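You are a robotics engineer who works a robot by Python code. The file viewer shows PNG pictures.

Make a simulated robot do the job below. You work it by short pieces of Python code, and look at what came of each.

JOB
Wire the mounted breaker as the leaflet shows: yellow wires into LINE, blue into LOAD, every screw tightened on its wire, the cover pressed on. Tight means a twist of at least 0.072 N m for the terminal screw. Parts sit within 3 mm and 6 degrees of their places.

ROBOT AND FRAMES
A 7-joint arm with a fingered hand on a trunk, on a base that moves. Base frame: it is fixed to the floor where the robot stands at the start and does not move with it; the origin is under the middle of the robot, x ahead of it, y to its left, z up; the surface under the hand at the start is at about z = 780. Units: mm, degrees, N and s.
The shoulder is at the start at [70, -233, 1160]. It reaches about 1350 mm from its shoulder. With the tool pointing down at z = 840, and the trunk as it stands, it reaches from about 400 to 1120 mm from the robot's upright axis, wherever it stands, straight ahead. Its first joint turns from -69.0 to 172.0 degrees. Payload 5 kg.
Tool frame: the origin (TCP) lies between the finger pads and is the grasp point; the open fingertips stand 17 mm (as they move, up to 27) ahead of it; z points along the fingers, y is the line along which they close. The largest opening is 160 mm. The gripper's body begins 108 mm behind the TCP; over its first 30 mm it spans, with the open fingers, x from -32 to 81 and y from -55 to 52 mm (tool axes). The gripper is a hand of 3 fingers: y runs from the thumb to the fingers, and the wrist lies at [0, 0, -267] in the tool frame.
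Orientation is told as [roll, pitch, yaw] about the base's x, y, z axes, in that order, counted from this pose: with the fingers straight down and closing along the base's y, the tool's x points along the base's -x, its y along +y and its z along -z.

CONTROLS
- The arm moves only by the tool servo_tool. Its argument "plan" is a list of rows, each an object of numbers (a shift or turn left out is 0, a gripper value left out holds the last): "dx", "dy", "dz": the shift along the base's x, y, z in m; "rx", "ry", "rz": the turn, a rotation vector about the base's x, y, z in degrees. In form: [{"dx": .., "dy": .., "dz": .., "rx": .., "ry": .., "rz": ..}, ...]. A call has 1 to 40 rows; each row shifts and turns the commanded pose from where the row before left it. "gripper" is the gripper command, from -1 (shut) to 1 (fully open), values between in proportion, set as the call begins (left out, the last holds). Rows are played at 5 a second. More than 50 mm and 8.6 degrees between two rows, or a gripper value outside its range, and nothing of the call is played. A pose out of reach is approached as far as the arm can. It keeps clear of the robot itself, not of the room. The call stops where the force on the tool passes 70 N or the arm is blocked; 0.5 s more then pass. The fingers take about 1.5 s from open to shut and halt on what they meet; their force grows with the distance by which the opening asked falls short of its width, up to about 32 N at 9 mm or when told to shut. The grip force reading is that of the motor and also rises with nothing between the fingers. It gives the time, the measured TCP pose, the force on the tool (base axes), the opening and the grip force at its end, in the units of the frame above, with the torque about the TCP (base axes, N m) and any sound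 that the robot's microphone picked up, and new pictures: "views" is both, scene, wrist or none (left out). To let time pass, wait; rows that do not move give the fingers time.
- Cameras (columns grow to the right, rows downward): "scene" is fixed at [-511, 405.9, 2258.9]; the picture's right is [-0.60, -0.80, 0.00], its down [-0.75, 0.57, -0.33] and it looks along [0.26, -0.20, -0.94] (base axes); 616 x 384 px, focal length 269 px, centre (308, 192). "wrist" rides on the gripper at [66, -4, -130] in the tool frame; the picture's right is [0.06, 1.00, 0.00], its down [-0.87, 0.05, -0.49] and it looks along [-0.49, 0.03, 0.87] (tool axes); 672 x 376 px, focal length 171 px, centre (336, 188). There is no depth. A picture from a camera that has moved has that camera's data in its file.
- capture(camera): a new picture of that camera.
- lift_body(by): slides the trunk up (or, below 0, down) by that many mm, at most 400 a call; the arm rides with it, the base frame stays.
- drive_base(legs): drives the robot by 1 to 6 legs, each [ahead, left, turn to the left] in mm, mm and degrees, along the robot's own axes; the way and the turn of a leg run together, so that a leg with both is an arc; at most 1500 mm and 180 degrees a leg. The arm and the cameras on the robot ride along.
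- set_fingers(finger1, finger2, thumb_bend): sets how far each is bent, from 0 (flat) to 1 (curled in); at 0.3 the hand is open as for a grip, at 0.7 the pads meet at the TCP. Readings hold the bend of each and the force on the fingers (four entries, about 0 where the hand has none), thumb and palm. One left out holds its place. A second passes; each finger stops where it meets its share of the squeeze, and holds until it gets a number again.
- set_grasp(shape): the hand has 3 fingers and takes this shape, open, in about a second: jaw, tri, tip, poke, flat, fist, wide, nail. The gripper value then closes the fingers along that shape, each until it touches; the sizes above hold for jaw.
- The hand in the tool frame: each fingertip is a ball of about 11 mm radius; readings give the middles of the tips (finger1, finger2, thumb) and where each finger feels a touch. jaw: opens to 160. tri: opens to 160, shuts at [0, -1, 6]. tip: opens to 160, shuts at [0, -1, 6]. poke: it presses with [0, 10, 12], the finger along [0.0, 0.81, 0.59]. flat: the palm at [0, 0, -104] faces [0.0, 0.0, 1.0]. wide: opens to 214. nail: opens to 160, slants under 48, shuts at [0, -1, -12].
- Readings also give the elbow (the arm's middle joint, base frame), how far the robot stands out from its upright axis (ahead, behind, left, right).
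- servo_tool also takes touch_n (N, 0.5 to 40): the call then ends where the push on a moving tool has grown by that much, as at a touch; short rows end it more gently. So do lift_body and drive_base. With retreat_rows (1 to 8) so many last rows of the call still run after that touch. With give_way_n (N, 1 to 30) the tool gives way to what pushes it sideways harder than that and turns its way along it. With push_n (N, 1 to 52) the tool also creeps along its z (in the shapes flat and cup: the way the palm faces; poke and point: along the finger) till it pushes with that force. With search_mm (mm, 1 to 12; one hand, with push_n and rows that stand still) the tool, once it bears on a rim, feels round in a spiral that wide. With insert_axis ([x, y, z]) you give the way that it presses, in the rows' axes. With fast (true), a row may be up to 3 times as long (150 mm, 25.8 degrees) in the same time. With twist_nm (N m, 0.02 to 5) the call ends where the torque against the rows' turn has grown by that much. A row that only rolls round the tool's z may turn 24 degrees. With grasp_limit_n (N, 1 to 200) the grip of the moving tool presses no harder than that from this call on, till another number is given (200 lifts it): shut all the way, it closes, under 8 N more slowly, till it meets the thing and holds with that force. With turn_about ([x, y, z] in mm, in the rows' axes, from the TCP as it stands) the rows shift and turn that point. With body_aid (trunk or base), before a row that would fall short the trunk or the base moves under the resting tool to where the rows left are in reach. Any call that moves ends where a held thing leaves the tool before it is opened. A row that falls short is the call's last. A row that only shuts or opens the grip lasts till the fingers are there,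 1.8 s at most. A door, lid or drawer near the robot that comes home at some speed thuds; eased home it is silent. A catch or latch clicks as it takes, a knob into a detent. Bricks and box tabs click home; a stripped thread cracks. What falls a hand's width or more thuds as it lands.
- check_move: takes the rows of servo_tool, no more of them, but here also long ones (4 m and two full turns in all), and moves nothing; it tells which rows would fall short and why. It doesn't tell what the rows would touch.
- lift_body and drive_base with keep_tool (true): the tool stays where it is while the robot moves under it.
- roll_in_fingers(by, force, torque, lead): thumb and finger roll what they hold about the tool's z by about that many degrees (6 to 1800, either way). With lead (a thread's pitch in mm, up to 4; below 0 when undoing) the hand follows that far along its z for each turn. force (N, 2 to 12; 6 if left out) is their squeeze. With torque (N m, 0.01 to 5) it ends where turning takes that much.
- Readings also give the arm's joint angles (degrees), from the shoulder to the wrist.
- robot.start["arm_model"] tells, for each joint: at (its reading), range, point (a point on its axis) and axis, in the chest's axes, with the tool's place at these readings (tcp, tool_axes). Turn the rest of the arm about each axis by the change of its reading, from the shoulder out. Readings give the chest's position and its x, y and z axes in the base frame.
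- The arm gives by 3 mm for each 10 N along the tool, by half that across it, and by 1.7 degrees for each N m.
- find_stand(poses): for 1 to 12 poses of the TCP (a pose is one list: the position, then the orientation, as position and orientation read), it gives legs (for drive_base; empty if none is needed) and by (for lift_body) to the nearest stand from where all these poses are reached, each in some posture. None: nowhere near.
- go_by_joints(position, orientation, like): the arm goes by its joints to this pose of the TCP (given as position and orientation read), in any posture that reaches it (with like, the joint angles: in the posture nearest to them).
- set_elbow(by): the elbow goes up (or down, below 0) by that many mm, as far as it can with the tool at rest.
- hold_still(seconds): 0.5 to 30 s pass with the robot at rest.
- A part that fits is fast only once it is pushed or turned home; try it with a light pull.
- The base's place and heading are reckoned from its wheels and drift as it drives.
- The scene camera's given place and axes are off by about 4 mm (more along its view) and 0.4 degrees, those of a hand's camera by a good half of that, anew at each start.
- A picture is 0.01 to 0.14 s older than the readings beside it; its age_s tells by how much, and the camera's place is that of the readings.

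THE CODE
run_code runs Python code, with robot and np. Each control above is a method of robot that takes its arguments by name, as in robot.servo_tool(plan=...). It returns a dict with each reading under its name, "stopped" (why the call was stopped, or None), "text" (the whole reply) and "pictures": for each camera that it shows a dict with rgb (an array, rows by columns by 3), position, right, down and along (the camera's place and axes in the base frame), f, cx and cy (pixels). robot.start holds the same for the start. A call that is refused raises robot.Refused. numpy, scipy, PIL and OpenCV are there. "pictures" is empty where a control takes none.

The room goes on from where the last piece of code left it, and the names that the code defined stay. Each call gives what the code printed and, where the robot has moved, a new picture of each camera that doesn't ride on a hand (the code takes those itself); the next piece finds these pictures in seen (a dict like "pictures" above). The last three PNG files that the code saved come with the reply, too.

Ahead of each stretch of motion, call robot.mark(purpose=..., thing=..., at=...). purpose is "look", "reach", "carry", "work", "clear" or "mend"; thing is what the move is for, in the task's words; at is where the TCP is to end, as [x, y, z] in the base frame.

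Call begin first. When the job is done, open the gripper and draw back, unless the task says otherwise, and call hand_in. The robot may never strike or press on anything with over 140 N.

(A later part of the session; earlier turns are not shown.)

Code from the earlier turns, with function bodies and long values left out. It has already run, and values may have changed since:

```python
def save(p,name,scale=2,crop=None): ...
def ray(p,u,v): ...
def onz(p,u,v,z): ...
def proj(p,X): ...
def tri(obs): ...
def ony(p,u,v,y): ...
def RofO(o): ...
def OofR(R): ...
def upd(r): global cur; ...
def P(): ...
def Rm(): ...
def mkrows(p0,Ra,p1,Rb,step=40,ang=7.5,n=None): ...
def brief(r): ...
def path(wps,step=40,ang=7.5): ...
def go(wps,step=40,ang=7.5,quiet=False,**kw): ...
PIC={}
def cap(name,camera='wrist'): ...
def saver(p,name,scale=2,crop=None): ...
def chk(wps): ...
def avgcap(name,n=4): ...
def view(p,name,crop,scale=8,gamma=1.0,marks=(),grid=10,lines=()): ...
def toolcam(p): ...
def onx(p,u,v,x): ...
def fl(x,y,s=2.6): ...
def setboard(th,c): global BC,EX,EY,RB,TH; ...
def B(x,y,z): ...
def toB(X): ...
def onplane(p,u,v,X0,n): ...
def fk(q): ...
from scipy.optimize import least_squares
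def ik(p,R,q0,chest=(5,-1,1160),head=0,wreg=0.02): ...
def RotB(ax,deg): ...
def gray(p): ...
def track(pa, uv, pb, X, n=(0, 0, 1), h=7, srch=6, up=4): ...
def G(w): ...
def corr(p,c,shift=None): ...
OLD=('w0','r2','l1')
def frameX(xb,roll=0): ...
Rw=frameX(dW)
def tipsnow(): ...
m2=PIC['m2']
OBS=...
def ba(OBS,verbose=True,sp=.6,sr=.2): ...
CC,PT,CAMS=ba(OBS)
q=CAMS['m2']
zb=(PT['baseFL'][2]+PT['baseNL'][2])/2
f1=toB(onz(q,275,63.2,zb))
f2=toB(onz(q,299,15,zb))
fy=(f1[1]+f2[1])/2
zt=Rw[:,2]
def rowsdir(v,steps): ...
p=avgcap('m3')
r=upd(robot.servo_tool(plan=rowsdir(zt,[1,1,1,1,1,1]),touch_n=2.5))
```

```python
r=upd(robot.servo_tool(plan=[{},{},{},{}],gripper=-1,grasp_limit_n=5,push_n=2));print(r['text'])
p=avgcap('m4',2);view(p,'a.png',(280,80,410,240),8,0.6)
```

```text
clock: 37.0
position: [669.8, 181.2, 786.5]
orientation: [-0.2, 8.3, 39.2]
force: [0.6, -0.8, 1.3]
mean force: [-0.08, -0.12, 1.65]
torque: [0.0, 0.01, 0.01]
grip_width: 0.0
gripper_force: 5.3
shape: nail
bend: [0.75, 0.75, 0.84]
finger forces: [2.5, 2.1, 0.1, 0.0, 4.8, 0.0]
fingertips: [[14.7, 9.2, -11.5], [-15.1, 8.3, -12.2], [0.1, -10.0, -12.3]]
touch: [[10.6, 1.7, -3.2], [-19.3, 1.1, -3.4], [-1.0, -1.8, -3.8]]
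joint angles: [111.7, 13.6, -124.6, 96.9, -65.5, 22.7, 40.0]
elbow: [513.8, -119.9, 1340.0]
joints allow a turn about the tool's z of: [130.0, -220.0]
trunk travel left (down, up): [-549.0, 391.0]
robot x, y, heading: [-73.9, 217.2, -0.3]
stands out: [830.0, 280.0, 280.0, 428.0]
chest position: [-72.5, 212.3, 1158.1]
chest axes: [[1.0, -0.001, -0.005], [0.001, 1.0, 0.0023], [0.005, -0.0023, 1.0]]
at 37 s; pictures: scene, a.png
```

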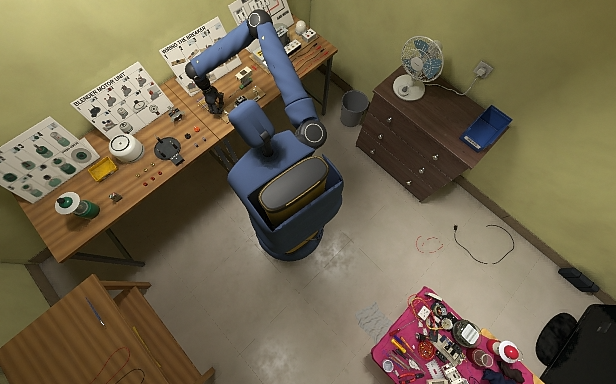

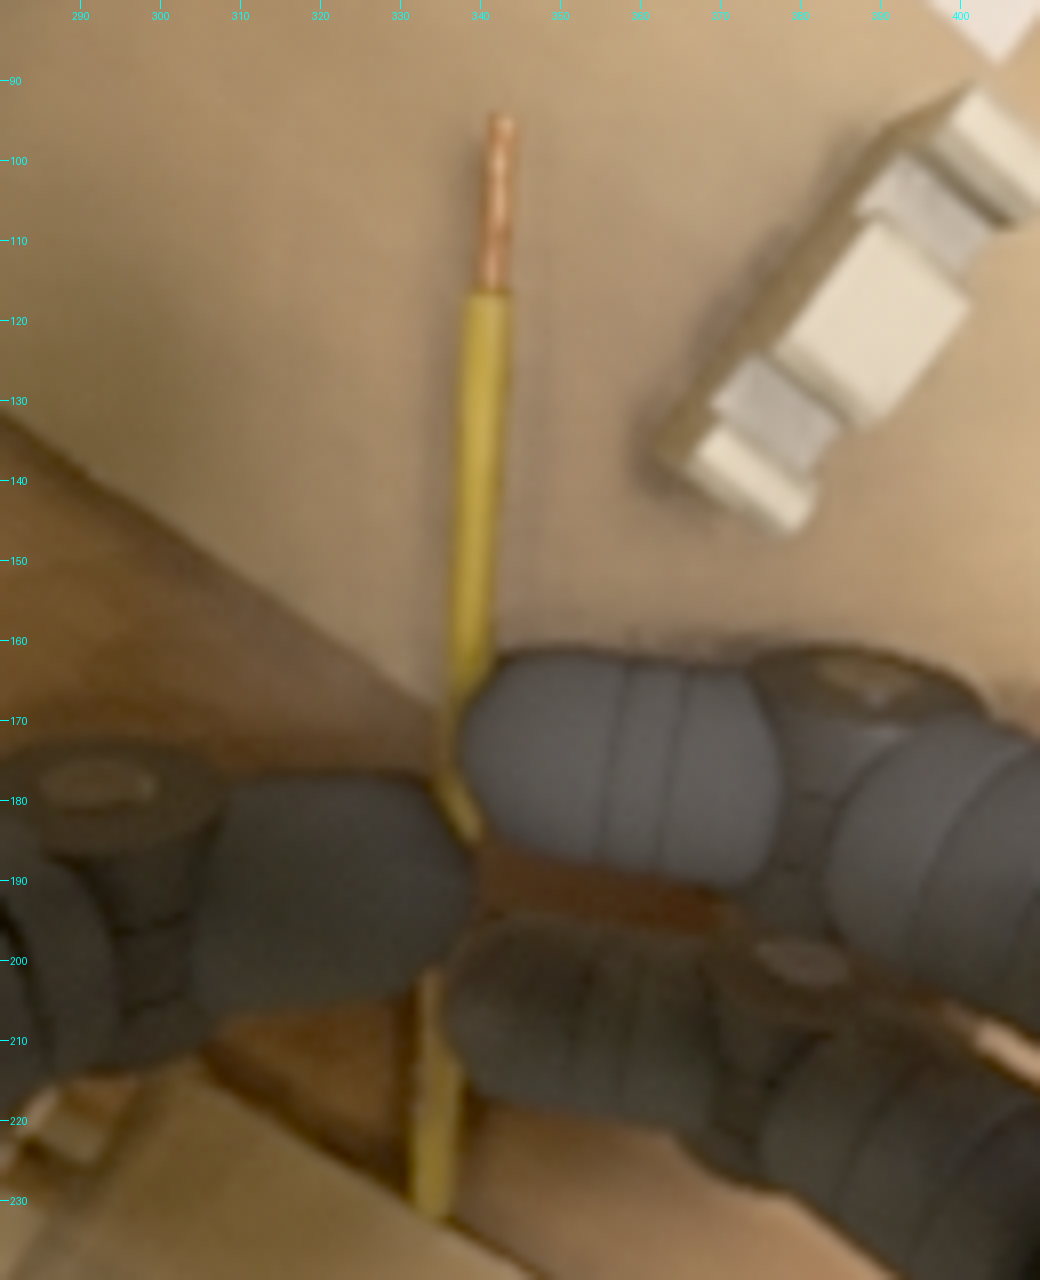

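```python
def st(r): print(r['clock'],toB(r['position']),r['orientation'],'F',r.get('mean force',r['force']),'ff',r['finger forces'],'tips',r['fingertips'],'touch',r.get('touch'),r['stopped'])
r=upd(robot.servo_tool(plan=[dict(dz=0.004),dict(dz=0.005)]));st(r)
p=avgcap('m5',1)
r=upd(robot.hold_still(seconds=2));st(r)
p=avgcap('m6',2);view(p,'a.png',(280,80,410,240),8,0.6)
```

```text
37.8 [ 57.5 126.8 795.2] [-0.2, 8.3, 39.2] F [0.9, -0.9, 0.7] ff [1.7, 2.1, 0.0, 0.0, 4.5, 0.0] tips [[14.7, 9.2, -11.5], [-15.1, 8.3, -12.2], [0.1, -10.0, -12.3]] touch [[15.0, 1.4, -3.1], [-15.9, 0.8, -2.6], [-2.1, -2.2, -4.4]] None
39.8 [ 57.6 126.8 795.1] [-0.2, 8.3, 39.2] F [-0.17, -0.04, -0.09] ff [1.8, 2.2, 0.0, 0.0, 4.5, 0.1] tips [[14.7, 9.2, -11.5], [-15.1, 8.3, -12.2], [0.1, -10.0, -12.3]] touch [[14.9, 0.6, -2.4], [-16.1, 0.3, -2.7], [-2.9, -2.1, -4.2]] None
at 40 s; pictures: scene, a.png
```

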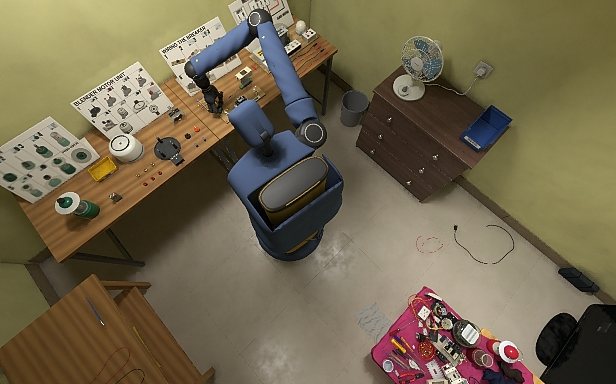

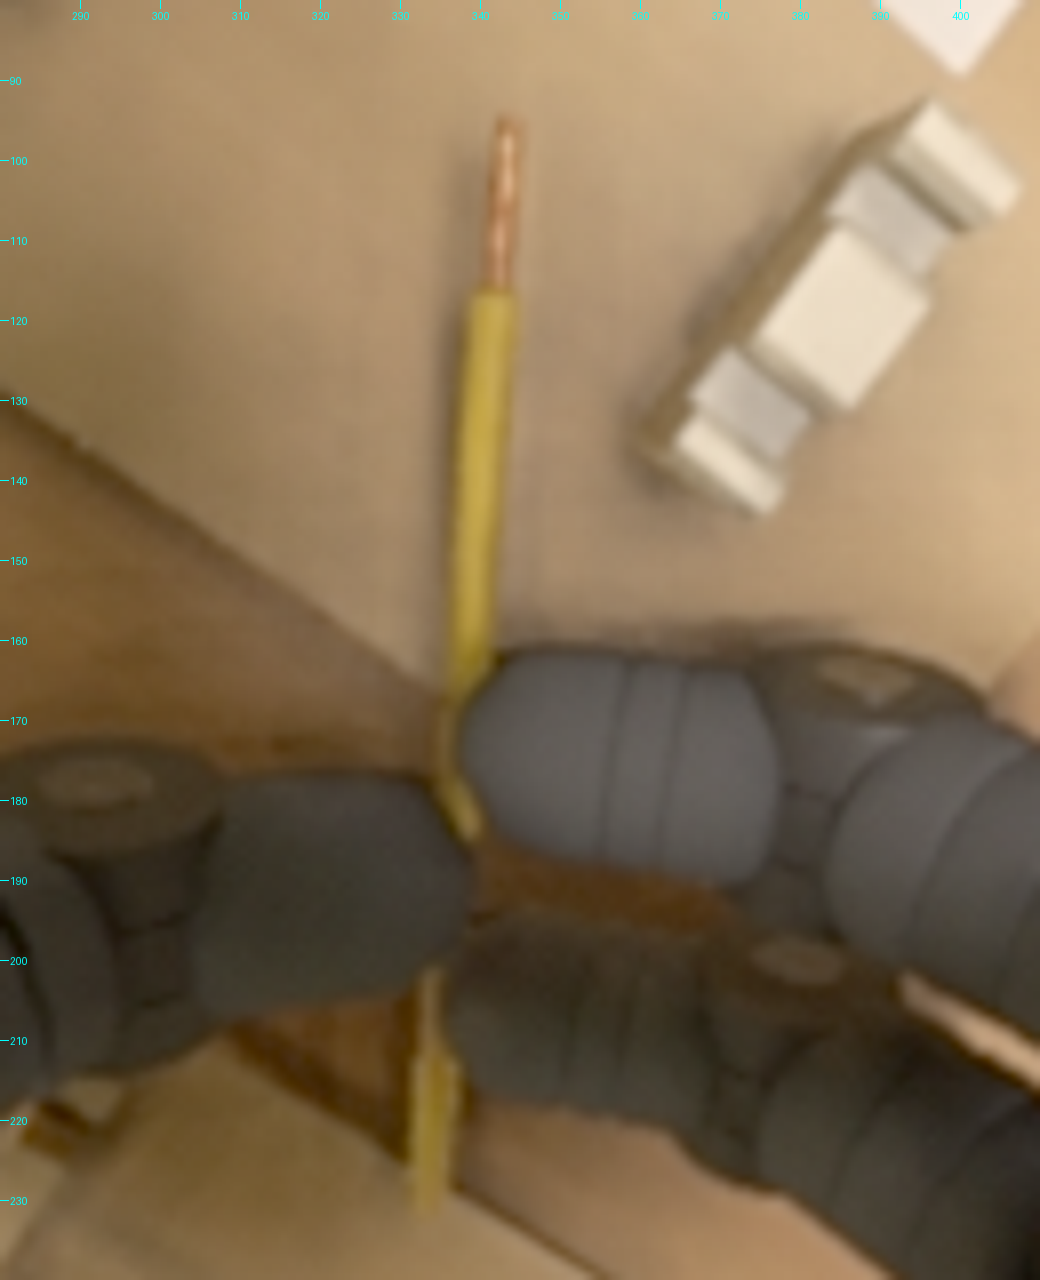

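```python
c_=B(-0.7,0,0);setboard(6.95,c_[:2]);Rm83=RofO([0,0,-83.05]);Rp97=RofO([0,0,96.95])
TCs=[toolcam(PIC[k]) for k in PIC if 'R' in PIC[k]]
TCn=dict(TCs[0]);TCn['position']=np.median([t['position'] for t in TCs],0)
for k in('right','down','along'): TCn[k]=np.median([t[k] for t in TCs],0)
TCn['R']=np.eye(3);TCc=corr(TCn,CC);print(TCn['position'],TCc['position'])
def wirepose(ut,ui,ur,zmid,L=120.2,Ls=13.2):
    (o,dt),(_,di),(_,dr)=[ray(TCc,*u) for u in (ut,ui,ur)]
    def f(x):
        a=o+dt*x[0];b=o+dr*x[1];u=(a-b)/np.linalg.norm(a-b);m=a-u*a[0]/u[0]
        return np.r_[(np.linalg.norm(a-b)-L)/0.5,(m[2]-zmid)/0.5,(proj(TCc,a-u*Ls)[1]-ui[1])/0.4]
    s=least_squares(f,[130,170]);a=o+dt*s.x[0];b=o+dr*s.x[1];print('tip',a,'rear',b,'res',s.fun)
    return a,(a-b)/np.linalg.norm(a-b)
wt,wd=wirepose((343.5,94.5),(342,116.3),(333.3,231.8),-3.5)
m3=PIC['m3'];print('before grip',(PT['wt']-m3['tcp'])@m3['R'])
def wirehand(tipB,dirB,roll=0):
    Rf=frameX(np.array(dirB,float),roll)
    x=wd;z=np.array([0,0,1.])-x*x[2];z/=np.linalg.norm(z);Rt=np.column_stack([x,np.cross(z,x),z])
    R=Rf@Rt.T
    return B(*tipB)-R@wt,R
def dirB(side,tilt): return [0,-side*np.cos(np.radians(tilt)),-np.sin(np.radians(tilt))]
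pp,R=wirehand([9,44,806],dirB(1,8));print(toB(pp),OofR(R))
```

```text
[  65.5   -5.3 -130.7] [  67.1   -6.5 -130.4]
tip [66.4 -1.4 -3.8] rear [-53.8  -1.5  -3.3] res [ 0. -0. -0.]
before grip [67.  -3.7 -3.4]
[  7.6 110.2 811.8] [-0.  -8.2 97. ]
at 40 s; pictures: none, as the robot has not moved
```

```python
robot.mark(purpose='carry',thing='yellow wire',at=[float(x) for x in B(9,89,804)])
p0=toB(P())
pa,Ra=wirehand([9,52,818],dirB(1,7));pb,Rb=wirehand([9,44,807],dirB(1,8))
r=go([(B(p0[0]-3,p0[1]-1,820),None,9),(pa,Ra,12),(pb,Rb,5)],ang=6);st(r)
p=avgcap('i1',2);q=corr(p,CC)
view(p,'a.png',(300,40,400,150),12,0.6,marks=[proj(q,B(x,36.2,z)) for x in (6,12,-6,-12) for z in(802.3,809.7)]+[proj(q,PT[k]) for k in('baseFL','baseNL','labLINE1','scrLf','scrLn')])
view(p,'b.png',(280,80,410,240),6,0.6)
```

```text
t 43.4 pos [622.1, 158.3, 812.9] ori [0.2, -8.4, 97.2] F [0.1, -0.1, 0.7] T [0.01, -0.01, -0.01] w 0.0 gf 5.1 stop None
43.4 [  9.1 110.7 812.9] [0.2, -8.4, 97.2] F [0.1, -0.1, 0.7] ff [2.2, 2.3, 0.0, 0.1, 4.8, 0.0] tips [[14.7, 9.2, -11.5], [-15.1, 8.3, -12.2], [0.1, -10.0, -12.3]] touch [[14.3, 1.1, -3.2], [-16.0, 1.5, -3.0], [-1.9, -1.3, -3.6]] None
at 43 s; pictures: scene, a.png, b.png
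```

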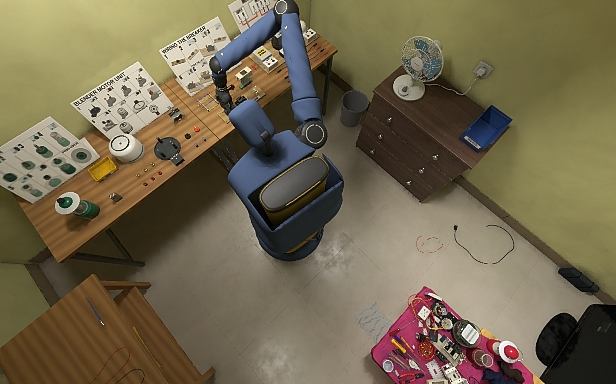

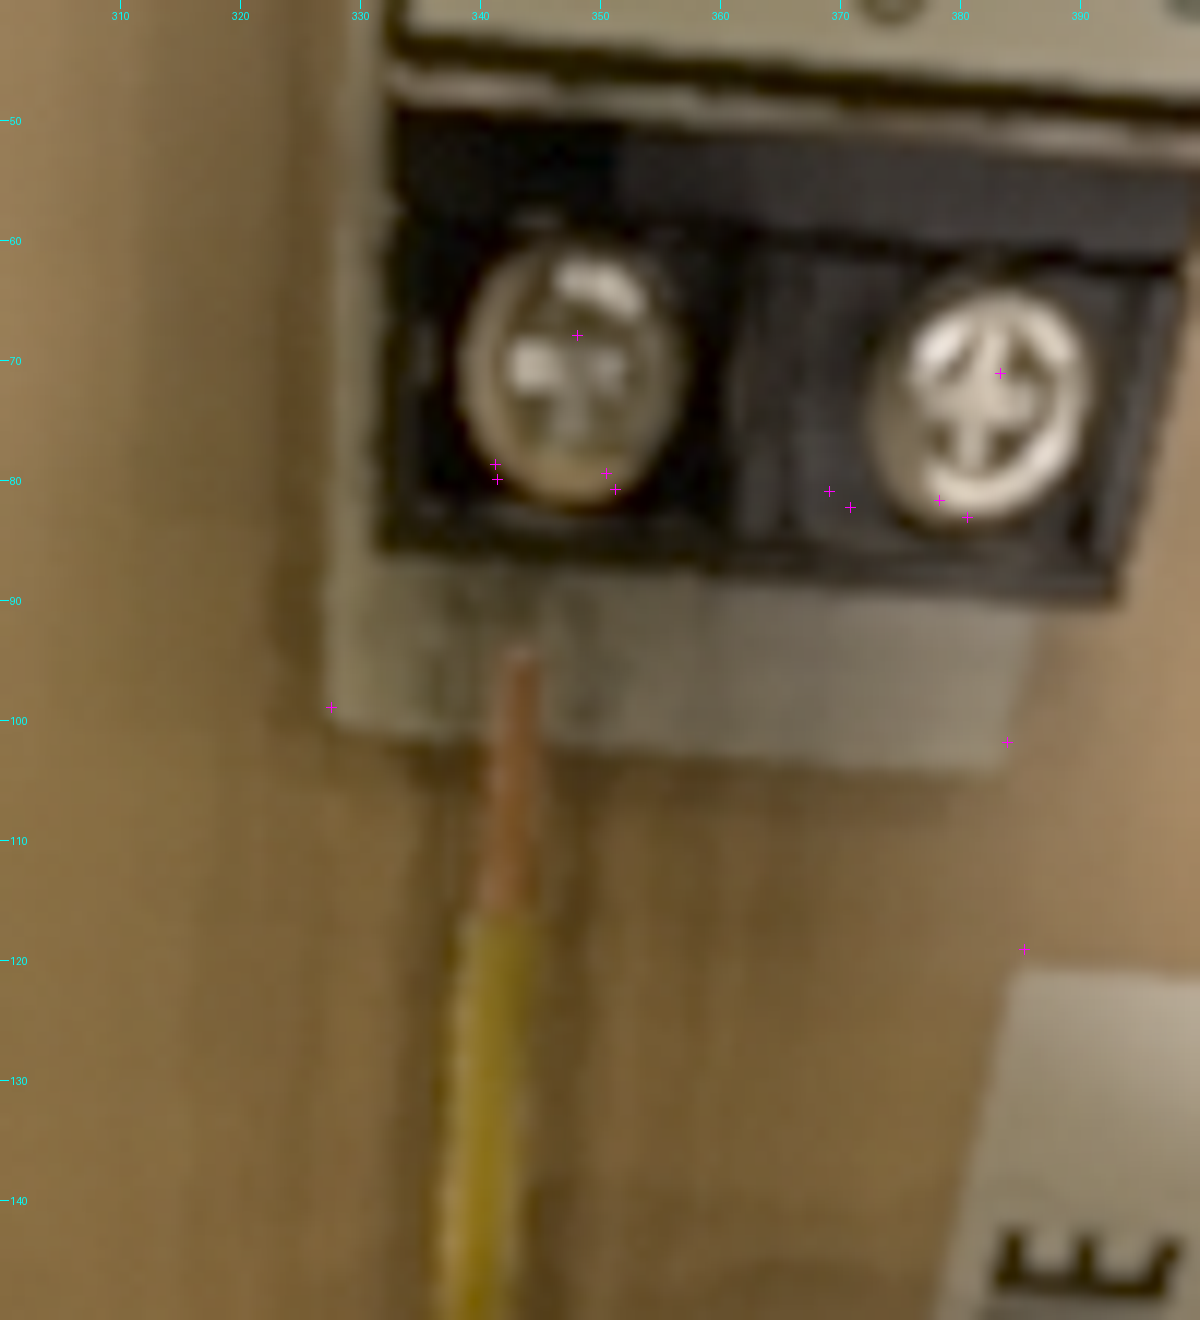

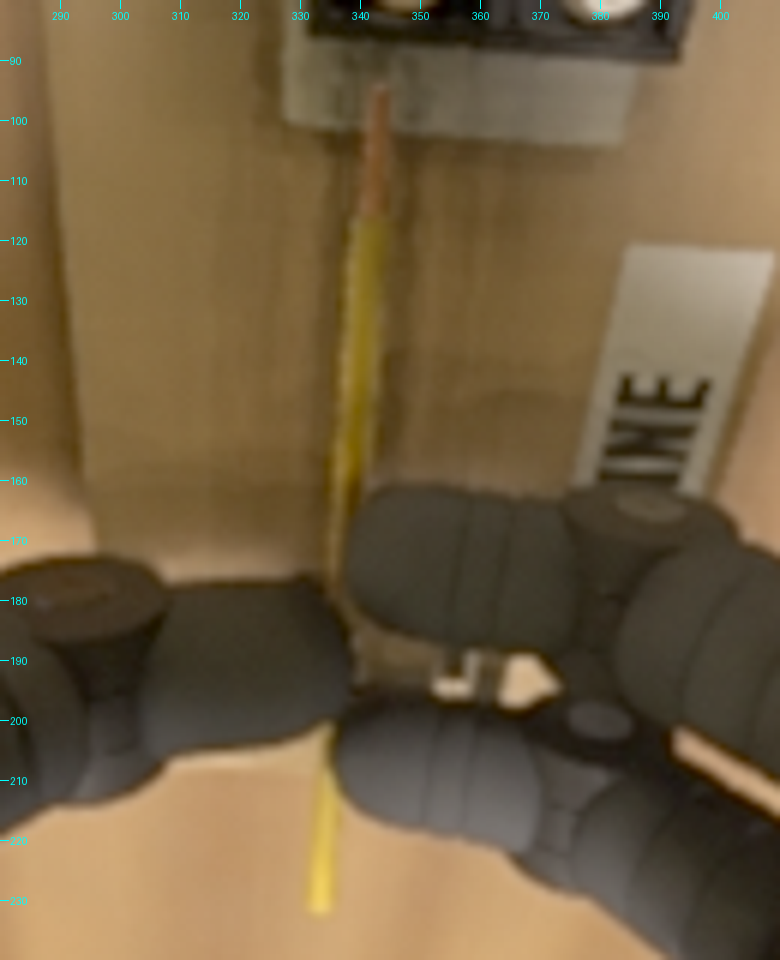

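```python
def pnp(p,obs,sp=.7,sr=.25):
    def f(x):
        q=corr(p,CC,x);return np.r_[np.ravel([(proj(q,X)-uv)/0.4 for X,uv in obs]),x/[sp,sp,sp,sr,sr,sr]]
    s=least_squares(f,np.zeros(6),loss='soft_l1');
    with np.printoptions(precision=2): print('shift',s.x,'res',s.fun[:-6]*.4)
    return corr(p,CC,s.x)
def tool2world(q,Xt):
    d=np.array(Xt,float)-TCc['position']
    return np.array(q['position'])+sum((d@TCc[k])*np.array(q[k]) for k in('right','down','along'))
i1=PIC['i1']
o1=[('baseFL',(327,101)),('baseNL',(383.3,104.3)),('labLINE1',(384.5,120.7)),('lab3',(408.8,122.2)),('scrLf',(347.3,70.8)),('scrLn',(381.9,73.2))]
q=pnp(i1,[(PT[k],np.array(uv)) for k,uv in o1])
print('tip',toB(tool2world(q,wt)),'kin',toB(P()+Rm()@wt),'rear',toB(tool2world(q,wt-120*wd)))
print('screws',toB(onz(q,347.3,70.8,824.5)),toB(onz(q,381.9,73.2,824.5)),'edge',toB(onz(q,331.3,86.2,822)),toB(onz(q,393.3,90.3,822)))
```

```text
shift [-0.12 -0.63  0.18 -0.31  0.05  0.02] res [-0.   -0.07 -0.33 -0.5  -0.1   0.16  0.54 -0.04 -0.12 -0.19  0.22  0.6 ]
tip [  9.5  43.1 806.6] kin [ 10.7  44.5 806.9] rear [  9.  162.  823.2]
screws [  9.4  29.5 824.5] [ -8.8  29.3 824.5] edge [ 17.4  37.2 822. ] [-17.6  36.8 822. ]
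at 43 s; pictures: none, as the robot has not moved
```

```python
off=toB(P()+Rm()@wt)-toB(tool2world(q,wt))
def wp(tip,side,tilt,step=2,roll=0):
    a,b=wirehand(np.array(tip)+off,dirB(side,tilt),roll);return (a,b,step)
r=go([wp([9.2,36,806],1,8,2.5),wp([9.2,26,805.5],1,6,2),wp([9.2,17,805.5],1,4,1.5)],touch_n=2.5,quiet=True);st(r)
print('tip',toB(P()+Rm()@wt)-off)
p=avgcap('i2',2);view(p,'a.png',(290,50,420,250),6,0.6)
```

```text
46.6 [  8.4  90.9 809.1] [0.1, -5.3, 96.6] F [0.0, 0.0, 1.0] ff [3.1, 2.0, 0.0, 0.0, 5.6, 0.0] tips [[14.7, 9.2, -11.5], [-15.5, 8.1, -12.3], [0.1, -10.6, -13.1]] touch [[11.5, 0.8, -3.4], [-19.5, 0.9, -2.6], [-1.7, -1.2, -4.7]] stopped in row 13: the force on the tool changed by as much as was asked; the commanded pose now lies on the row's line, as far along as the tool got
tip [  8.1  23.  806.4]
at 47 s; pictures: scene, a.png
```

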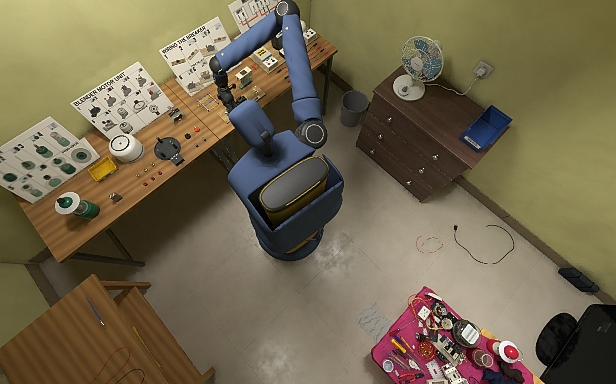

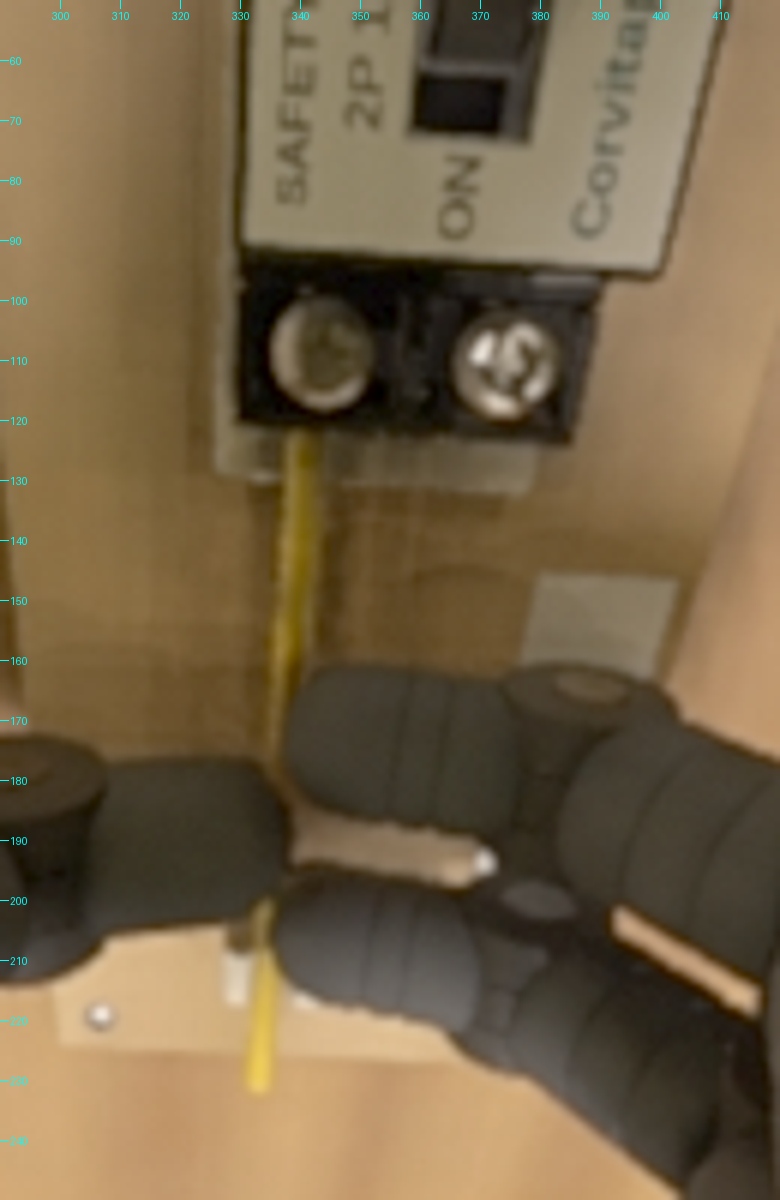

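```python
r=go([wp([8.8,23.6,805.8],1,0.3,1.6)],touch_n=2.5,quiet=True);st(r)
print('tip',toB(P()+Rm()@wt)-off,'saddle',toB(P()+Rm()@(wt-98*wd))-off)
p=avgcap('i3',2);view(p,'a.png',(290,50,420,250),6,0.6)
```

```text
48.0 [  8.5  94.  805. ] [0.0, -1.9, 97.1] F [-1.3, 0.0, 0.3] ff [3.2, 2.7, 0.0, 0.0, 5.9, 0.1] tips [[14.7, 9.2, -11.5], [-14.8, 8.3, -11.3], [0.1, -10.6, -13.1]] touch [[11.1, 0.5, -3.5], [-19.9, 0.3, -2.8], [-2.5, -1.8, -3.8]] stopped in row 4: the force on the tool changed by as much as was asked; the commanded pose now lies on the row's line, as far along as the tool got
tip [  8.8  26.1 806.3] saddle [  8.7 124.1 809.1]
at 48 s; pictures: scene, a.png
```

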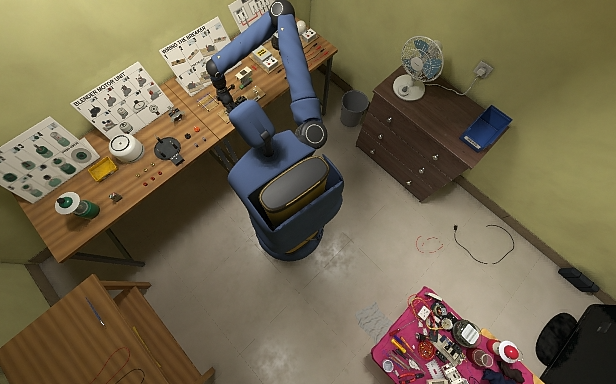

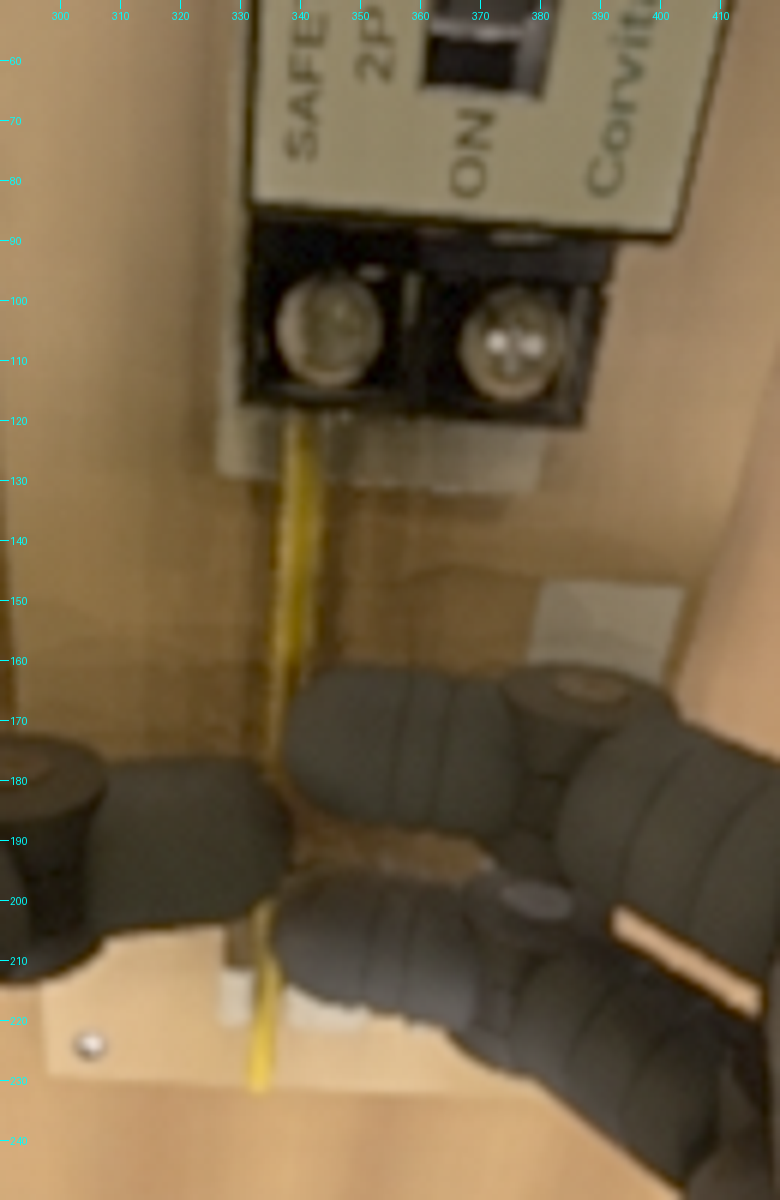

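```python
def loc(name,o):
    q=pnp(PIC[name],[(PT[k] if isinstance(k,str) else k,np.array(uv)) for k,uv in o])
    print(name,'tip',toB(tool2world(q,wt)),'s98',toB(tool2world(q,wt-98*wd)),'tcp',toB(tool2world(q,[0,0,0])),'read',toB(PIC[name]['tcp']));return q
q=loc('i2',[('baseFL',(325.8,129.3)),('baseNL',(378,132.3)),('labLINE1',(380,145)),('lab3',(403,146.3)),('scrLf',(343.3,108.5)),('scrLn',(374.5,110.8)),('bsFL',(306.5,219))])
q=loc('i3',[('baseFL',(326,129.3)),('baseNL',(379,132.3)),('labLINE1',(380.3,146.5)),('lab3',(404,147.8)),('scrLf',(344.8,104.7)),('scrLn',(375.5,107.2)),('bsFL',(305,224))])
print(toB(onz(q,326.5,220.5,813)),toB(onz(q,331.5,220.8,813)),toB(onz(q,337.5,221,813)),toB(onz(q,350.5,221.5,813)),toB(onz(q,326.5,211.5,813)))
# groove floor
m3=PIC['m3'];q3=corr(m3,CC);q2=CAMS['m2']
print(tri([(q2,370,123.3),(CAMS['r2'],317.3,54.3)]),tri([(q2,385.5,102.8),(CAMS['r2'],315,28)]))
```

```text
shift [-0.04 -0.68 -0.1  -0.16 -0.11  0.09] res [ 0.12 -0.15 -0.32 -1.19 -0.27  0.22  0.14 -0.19 -0.01  0.06  0.2   0.15
  0.03  0.2 ]
i2 tip [  9.2  24.1 806. ] s98 [  9.6 121.7 814.7] tcp [  8.   90.5 808.4] read [  8.4  90.9 809.1]
shift [ 0.01  0.13  0.56 -0.01 -0.02  0.06] res [ 0.02 -0.16 -0.5  -0.72  0.2   0.05  0.21 -0.13 -0.58  0.16  0.7   0.34
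 -0.12  0.16]
i3 tip [  9.5  25.  805.4] s98 [  9.2 123.  808.3] tcp [  7.9  91.5 803.9] read [  8.5  94.  805. ]
[ 16.4 127.2 813. ] [ 11.7 127.2 813. ] [  6.2 127.1 813. ] [ -5.8 126.9 813. ] [ 16.8 116.6 813. ]
(array([620.9, 169.2, 808.5]), [array([-0.1,  0.1]), array([ 0. , -0.1])]) (array([603. , 167.1, 808.7]), [array([-0.3,  0.3]), array([-0. , -0.5])])
at 48 s; pictures: none, as the robot has not moved
```

```python
q=CAMS['r3']
L=[]
for z in (790,804,806,808,813.5):
    L.append((B(-17,-116,z),B(17,-116,z)))
v=dict(q);view(v,'a.png',(15,25,105,95),14,0.8,lines=L)
q=CAMS['w0'];L=[(B(-17,127,z),B(17,127,z)) for z in (790,806,813.5)]
view(dict(q),'b.png',(228,118,258,150),28,0.9)
q=pnp(m3,[(PT['labLINE2'],np.array((404,88))),(PT['sadLm'],np.array((388.3,120.5)))])
view(q,'c.png',(355,85,415,150),16,1.0,lines=[(B(-17,116.6,z),B(17,116.6,z)) for z in (790,804,808,813.5)])
```

```text
shift [ 0.11 -1.33 -0.31 -0.15 -0.08 -0.01] res [ 0.03  0.22 -0.14 -0.33]
at 48 s; pictures: a.png, b.png, c.png
```

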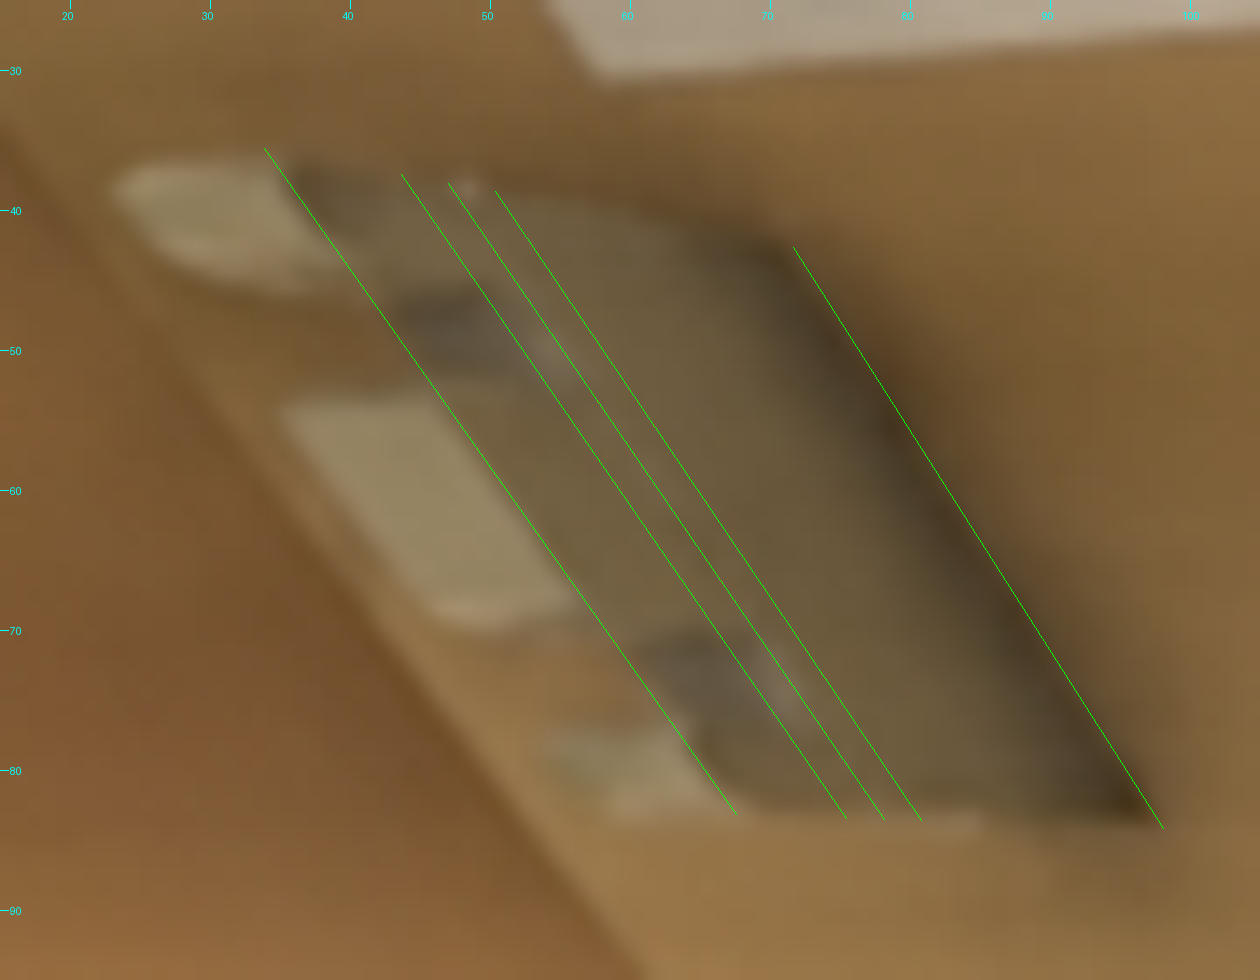

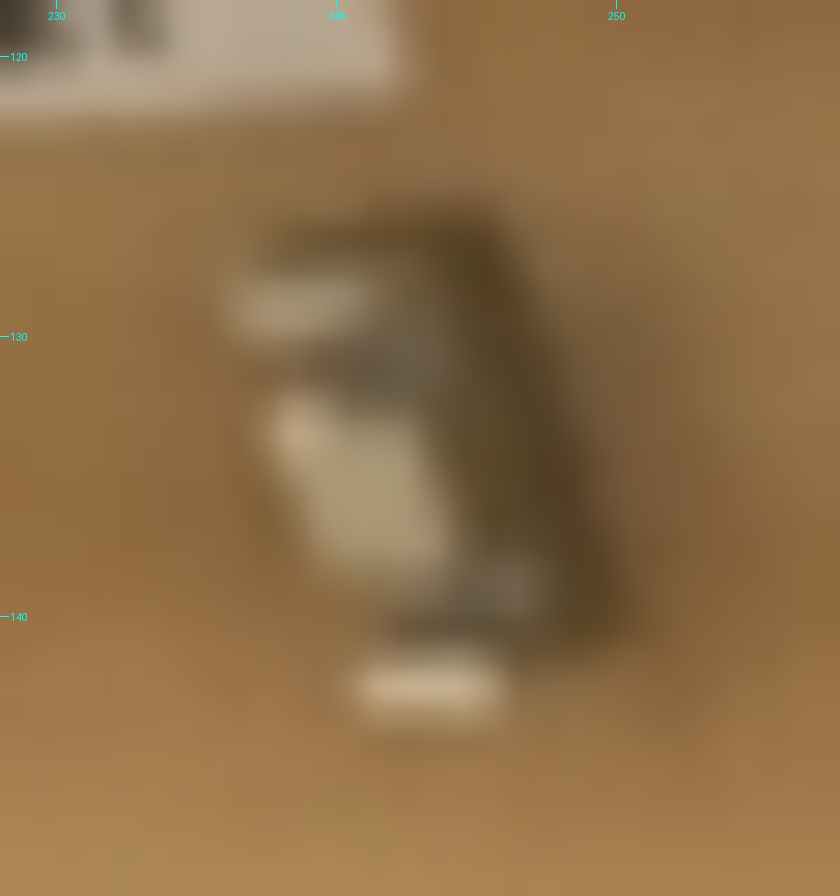

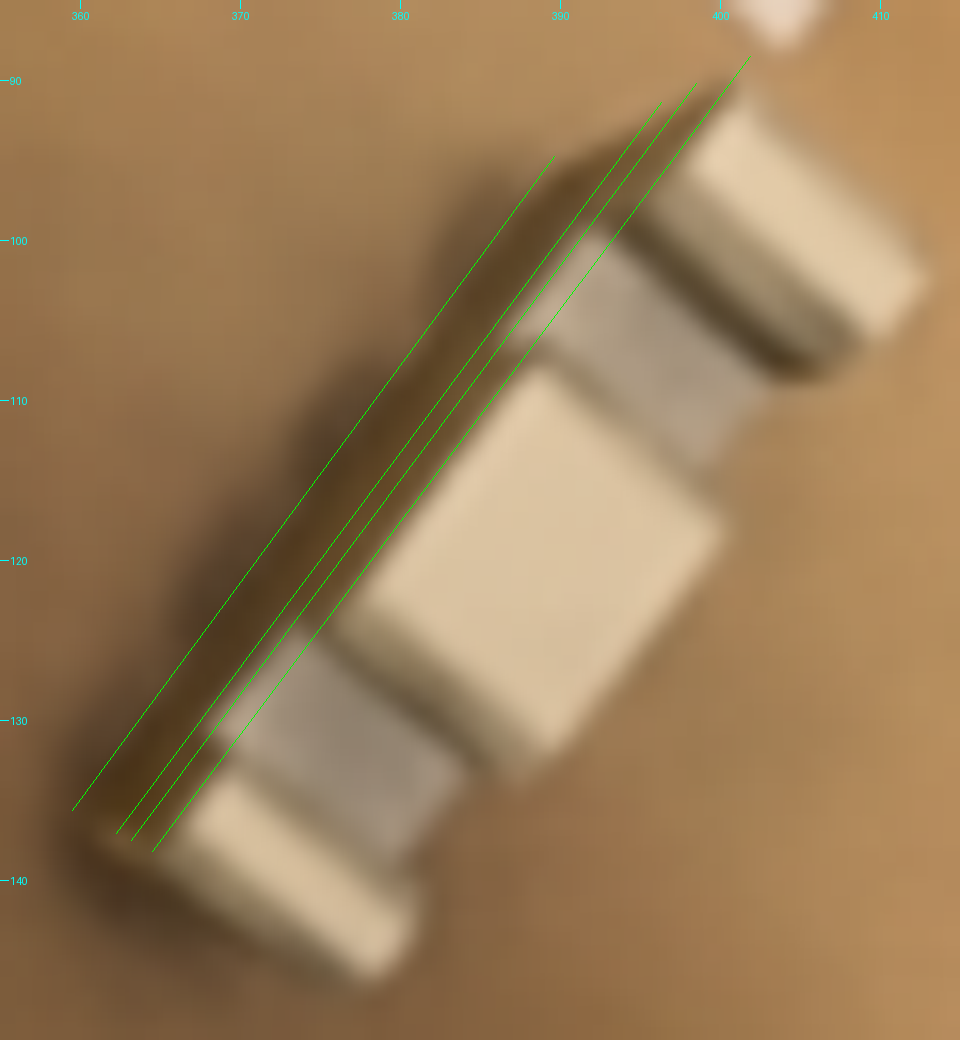

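```python
off=toB(P()+Rm()@wt)-np.array([9.5,25,805.4])
r=go([wp([9.2,24.5,807.2],1,0.4,1),wp([9.2,17,807.2],1,0.4,1.2)],touch_n=3.5,quiet=True);st(r)
print('tip',toB(P()+Rm()@wt)-off,'saddle',toB(P()+Rm()@(wt-98*wd))-off)
p=avgcap('i4',2);view(p,'a.png',(290,50,420,250),6,0.6)
def autoloc(name,ref,names,refq):
    p=PIC[name];q0=corr(p,CC);obs=[]
    for k in names:
        X=PT[k];uv0=proj(refq,X)
        uv,sc=track(refq,uv0,q0,X,h=6,srch=6)
        if sc>0.8: obs.append((X,uv))
    print(len(obs),'features');return loc(name,obs)
q3=loc('i3',[('baseFL',(326,129.3)),('baseNL',(379,132.3)),('labLINE1',(380.3,146.5)),('lab3',(404,147.8)),('scrLf',(344.8,104.7)),('scrLn',(375.5,107.2)),('bsFL',(305,224))])
q=autoloc('i4','i3',['baseFL','baseNL','labLINE1','lab3','scrLf','scrLn','bsFL','topFL','topNL'],q3)
```

```text
50.0 [  9.2  84.6 805. ] [-0.1, -0.6, 97.2] F [0.3, 2.7, 0.9] ff [2.5, 2.4, 0.0, 0.0, 6.1, 0.1] tips [[14.7, 9.2, -11.5], [-15.2, 8.3, -12.5], [0.1, -10.6, -13.1]] touch [[10.8, 0.7, -3.0], [-19.1, 0.7, -3.6], [-2.1, -2.3, -4.2]] None
tip [ 10.3  15.7 806.9] saddle [  9.9 113.7 807.6]
shift [ 0.01  0.13  0.56 -0.01 -0.02  0.06] res [ 0.02 -0.16 -0.5  -0.72  0.2   0.05  0.21 -0.13 -0.58  0.16  0.7   0.34
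 -0.12  0.16]
i3 tip [  9.5  25.  805.4] s98 [  9.2 123.  808.3] tcp [  7.9  91.5 803.9] read [  8.5  94.  805. ]
6 features
shift [ 0.38 -0.02 -0.15 -0.15 -0.02  0.03] res [-0.08  0.14  0.16 -0.59  0.12  0.14 -0.04 -0.13 -0.05  0.03 -0.09  0.06]
i4 tip [  9.3  17.3 807.6] s98 [  8.8 115.2 808.3] tcp [  7.6  83.7 804.6] read [  9.2  84.6 805. ]
at 50 s; pictures: scene, a.png
```

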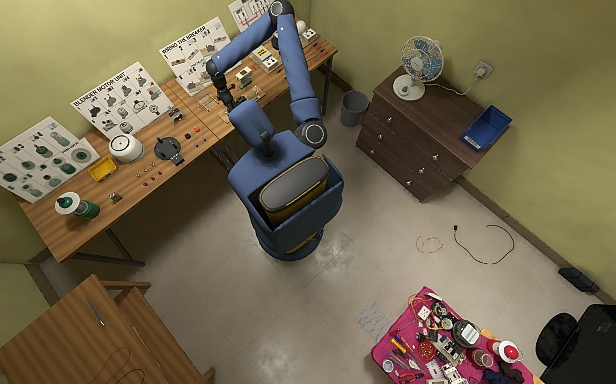

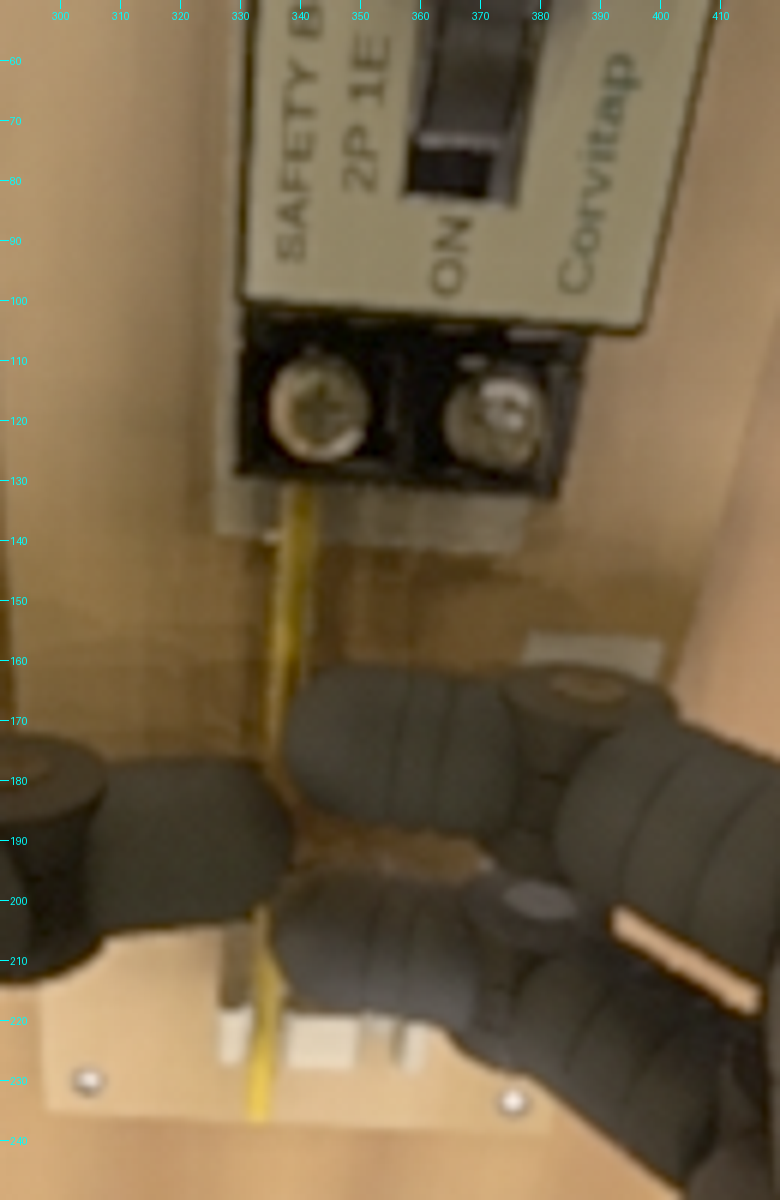

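```python
print(toB(onz(q,333,237,807.6)),toB(onz(q,333.8,228,807.6)), toB(onz(q,339.8,132,807.6)))
print('saddle rear edge',toB(onz(q,343,227.8,813)))
view(PIC['i4'],'a.png',(310,200,380,245),18,0.9)
view(PIC['i4'],'b.png',(315,100,395,160),16,0.6)
```

```text
[  8.6 145.5 807.6] [  8.5 133.2 807.6] [  9.8  41.  807.6]
saddle rear edge [  0.1 127.3 813. ]
at 50 s; pictures: a.png, b.png
```

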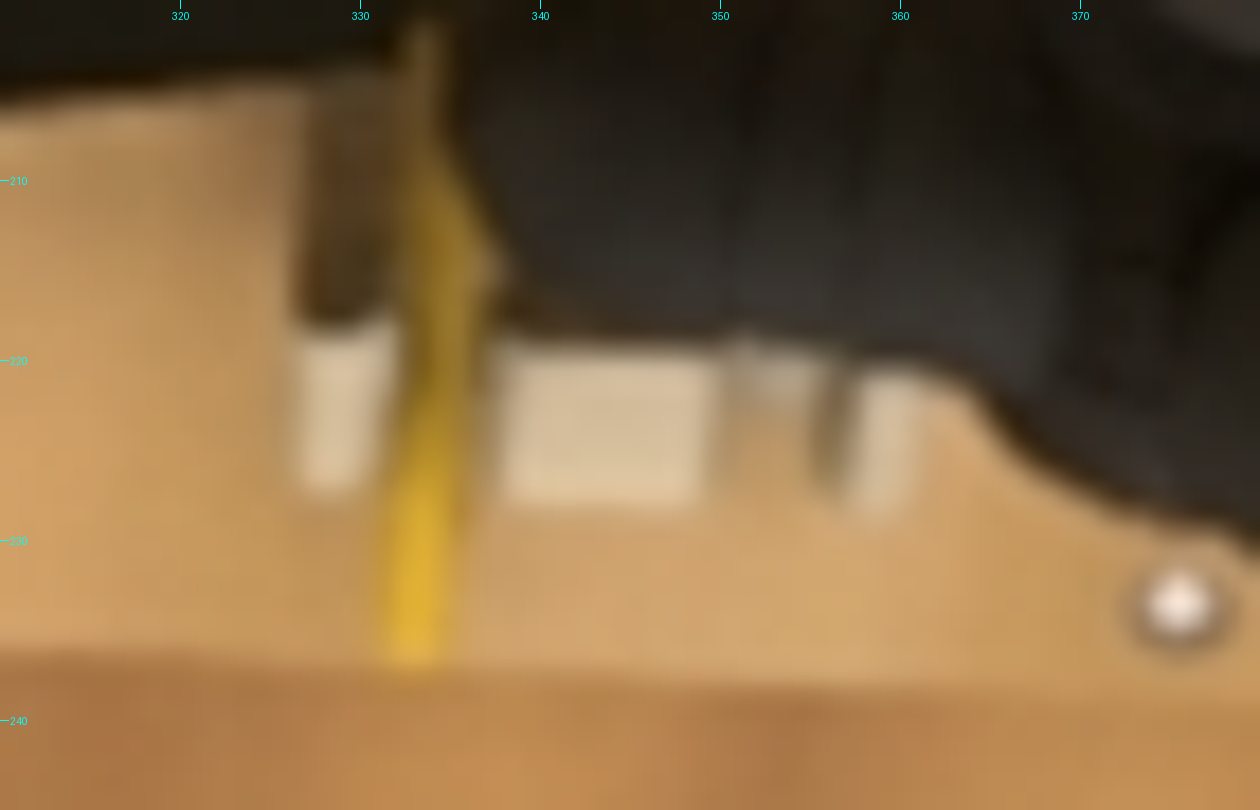

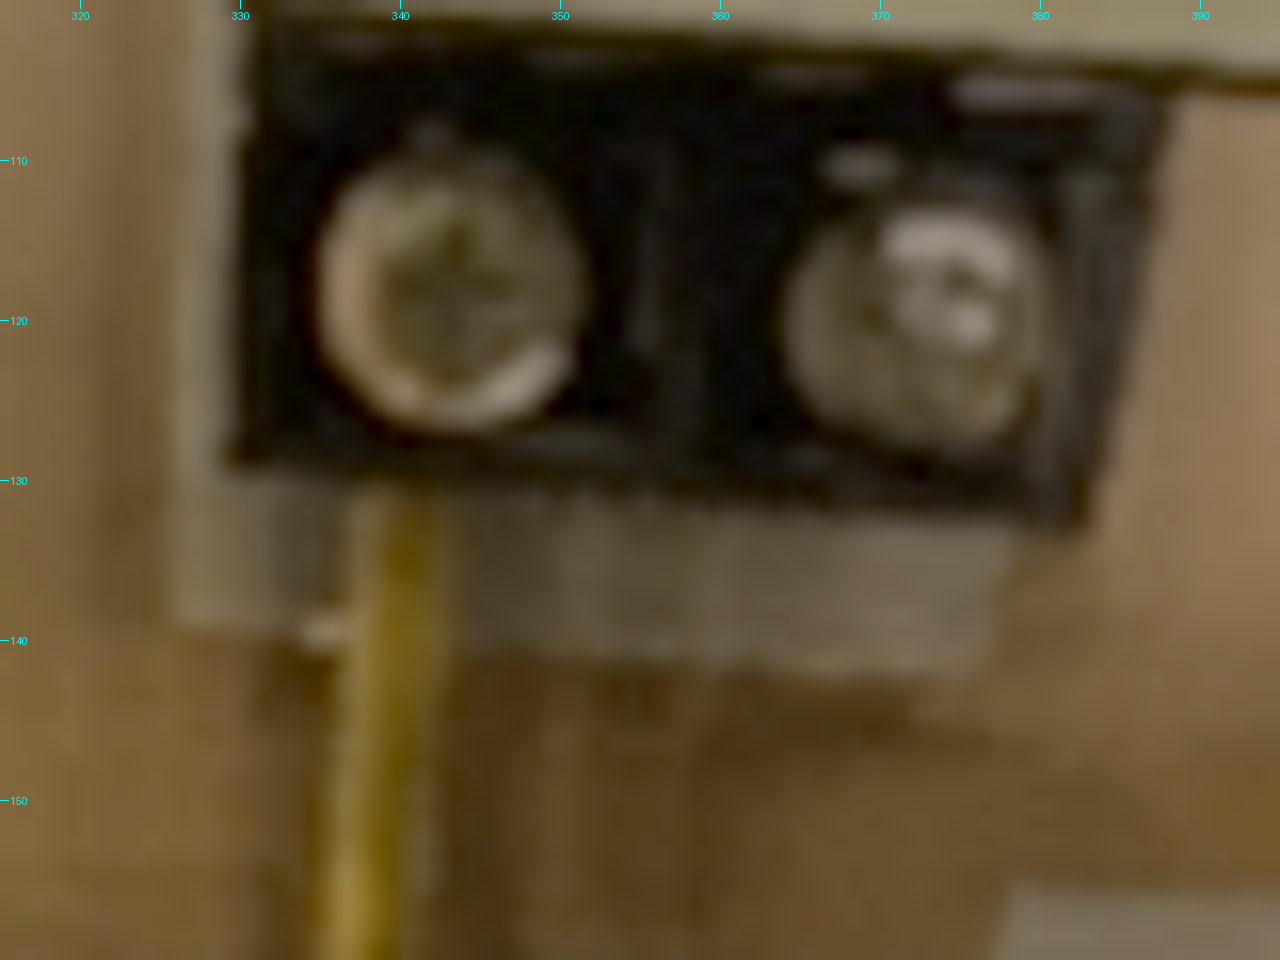

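```python
robot.mark(purpose='clear',thing='yellow wire',at=[float(x) for x in B(9,85,825)])
r=upd(robot.servo_tool(plan=[{},{},{}],gripper=G(8)));st(r)
p0=toB(P())
r=go([(B(p0[0],p0[1]+1,826),None,7)],quiet=True);st(r)
p=avgcap('i5',2);view(p,'a.png',(290,50,420,250),6,0.6)
```

```text
51.4 [  9.3  84.2 804.7] [-0.1, -0.6, 97.2] F [0.13, 0.5, 0.25] ff [0.1, 0.0, 0.1, 0.0, 0.0, 0.0] tips [[14.3, 13.1, -12.1], [-14.7, 14.5, -12.2], [0.0, -15.7, -12.9]] touch None None
52.7 [  8.6  85.4 825.8] [-0.1, -0.6, 97.2] F [-0.1, -0.2, -0.7] ff [0.0, 0.1, 0.0, 0.0, 0.0, 0.0] tips [[14.3, 13.1, -12.1], [-14.7, 14.5, -12.2], [0.0, -15.7, -12.9]] touch None None
at 53 s; pictures: scene, a.png
```

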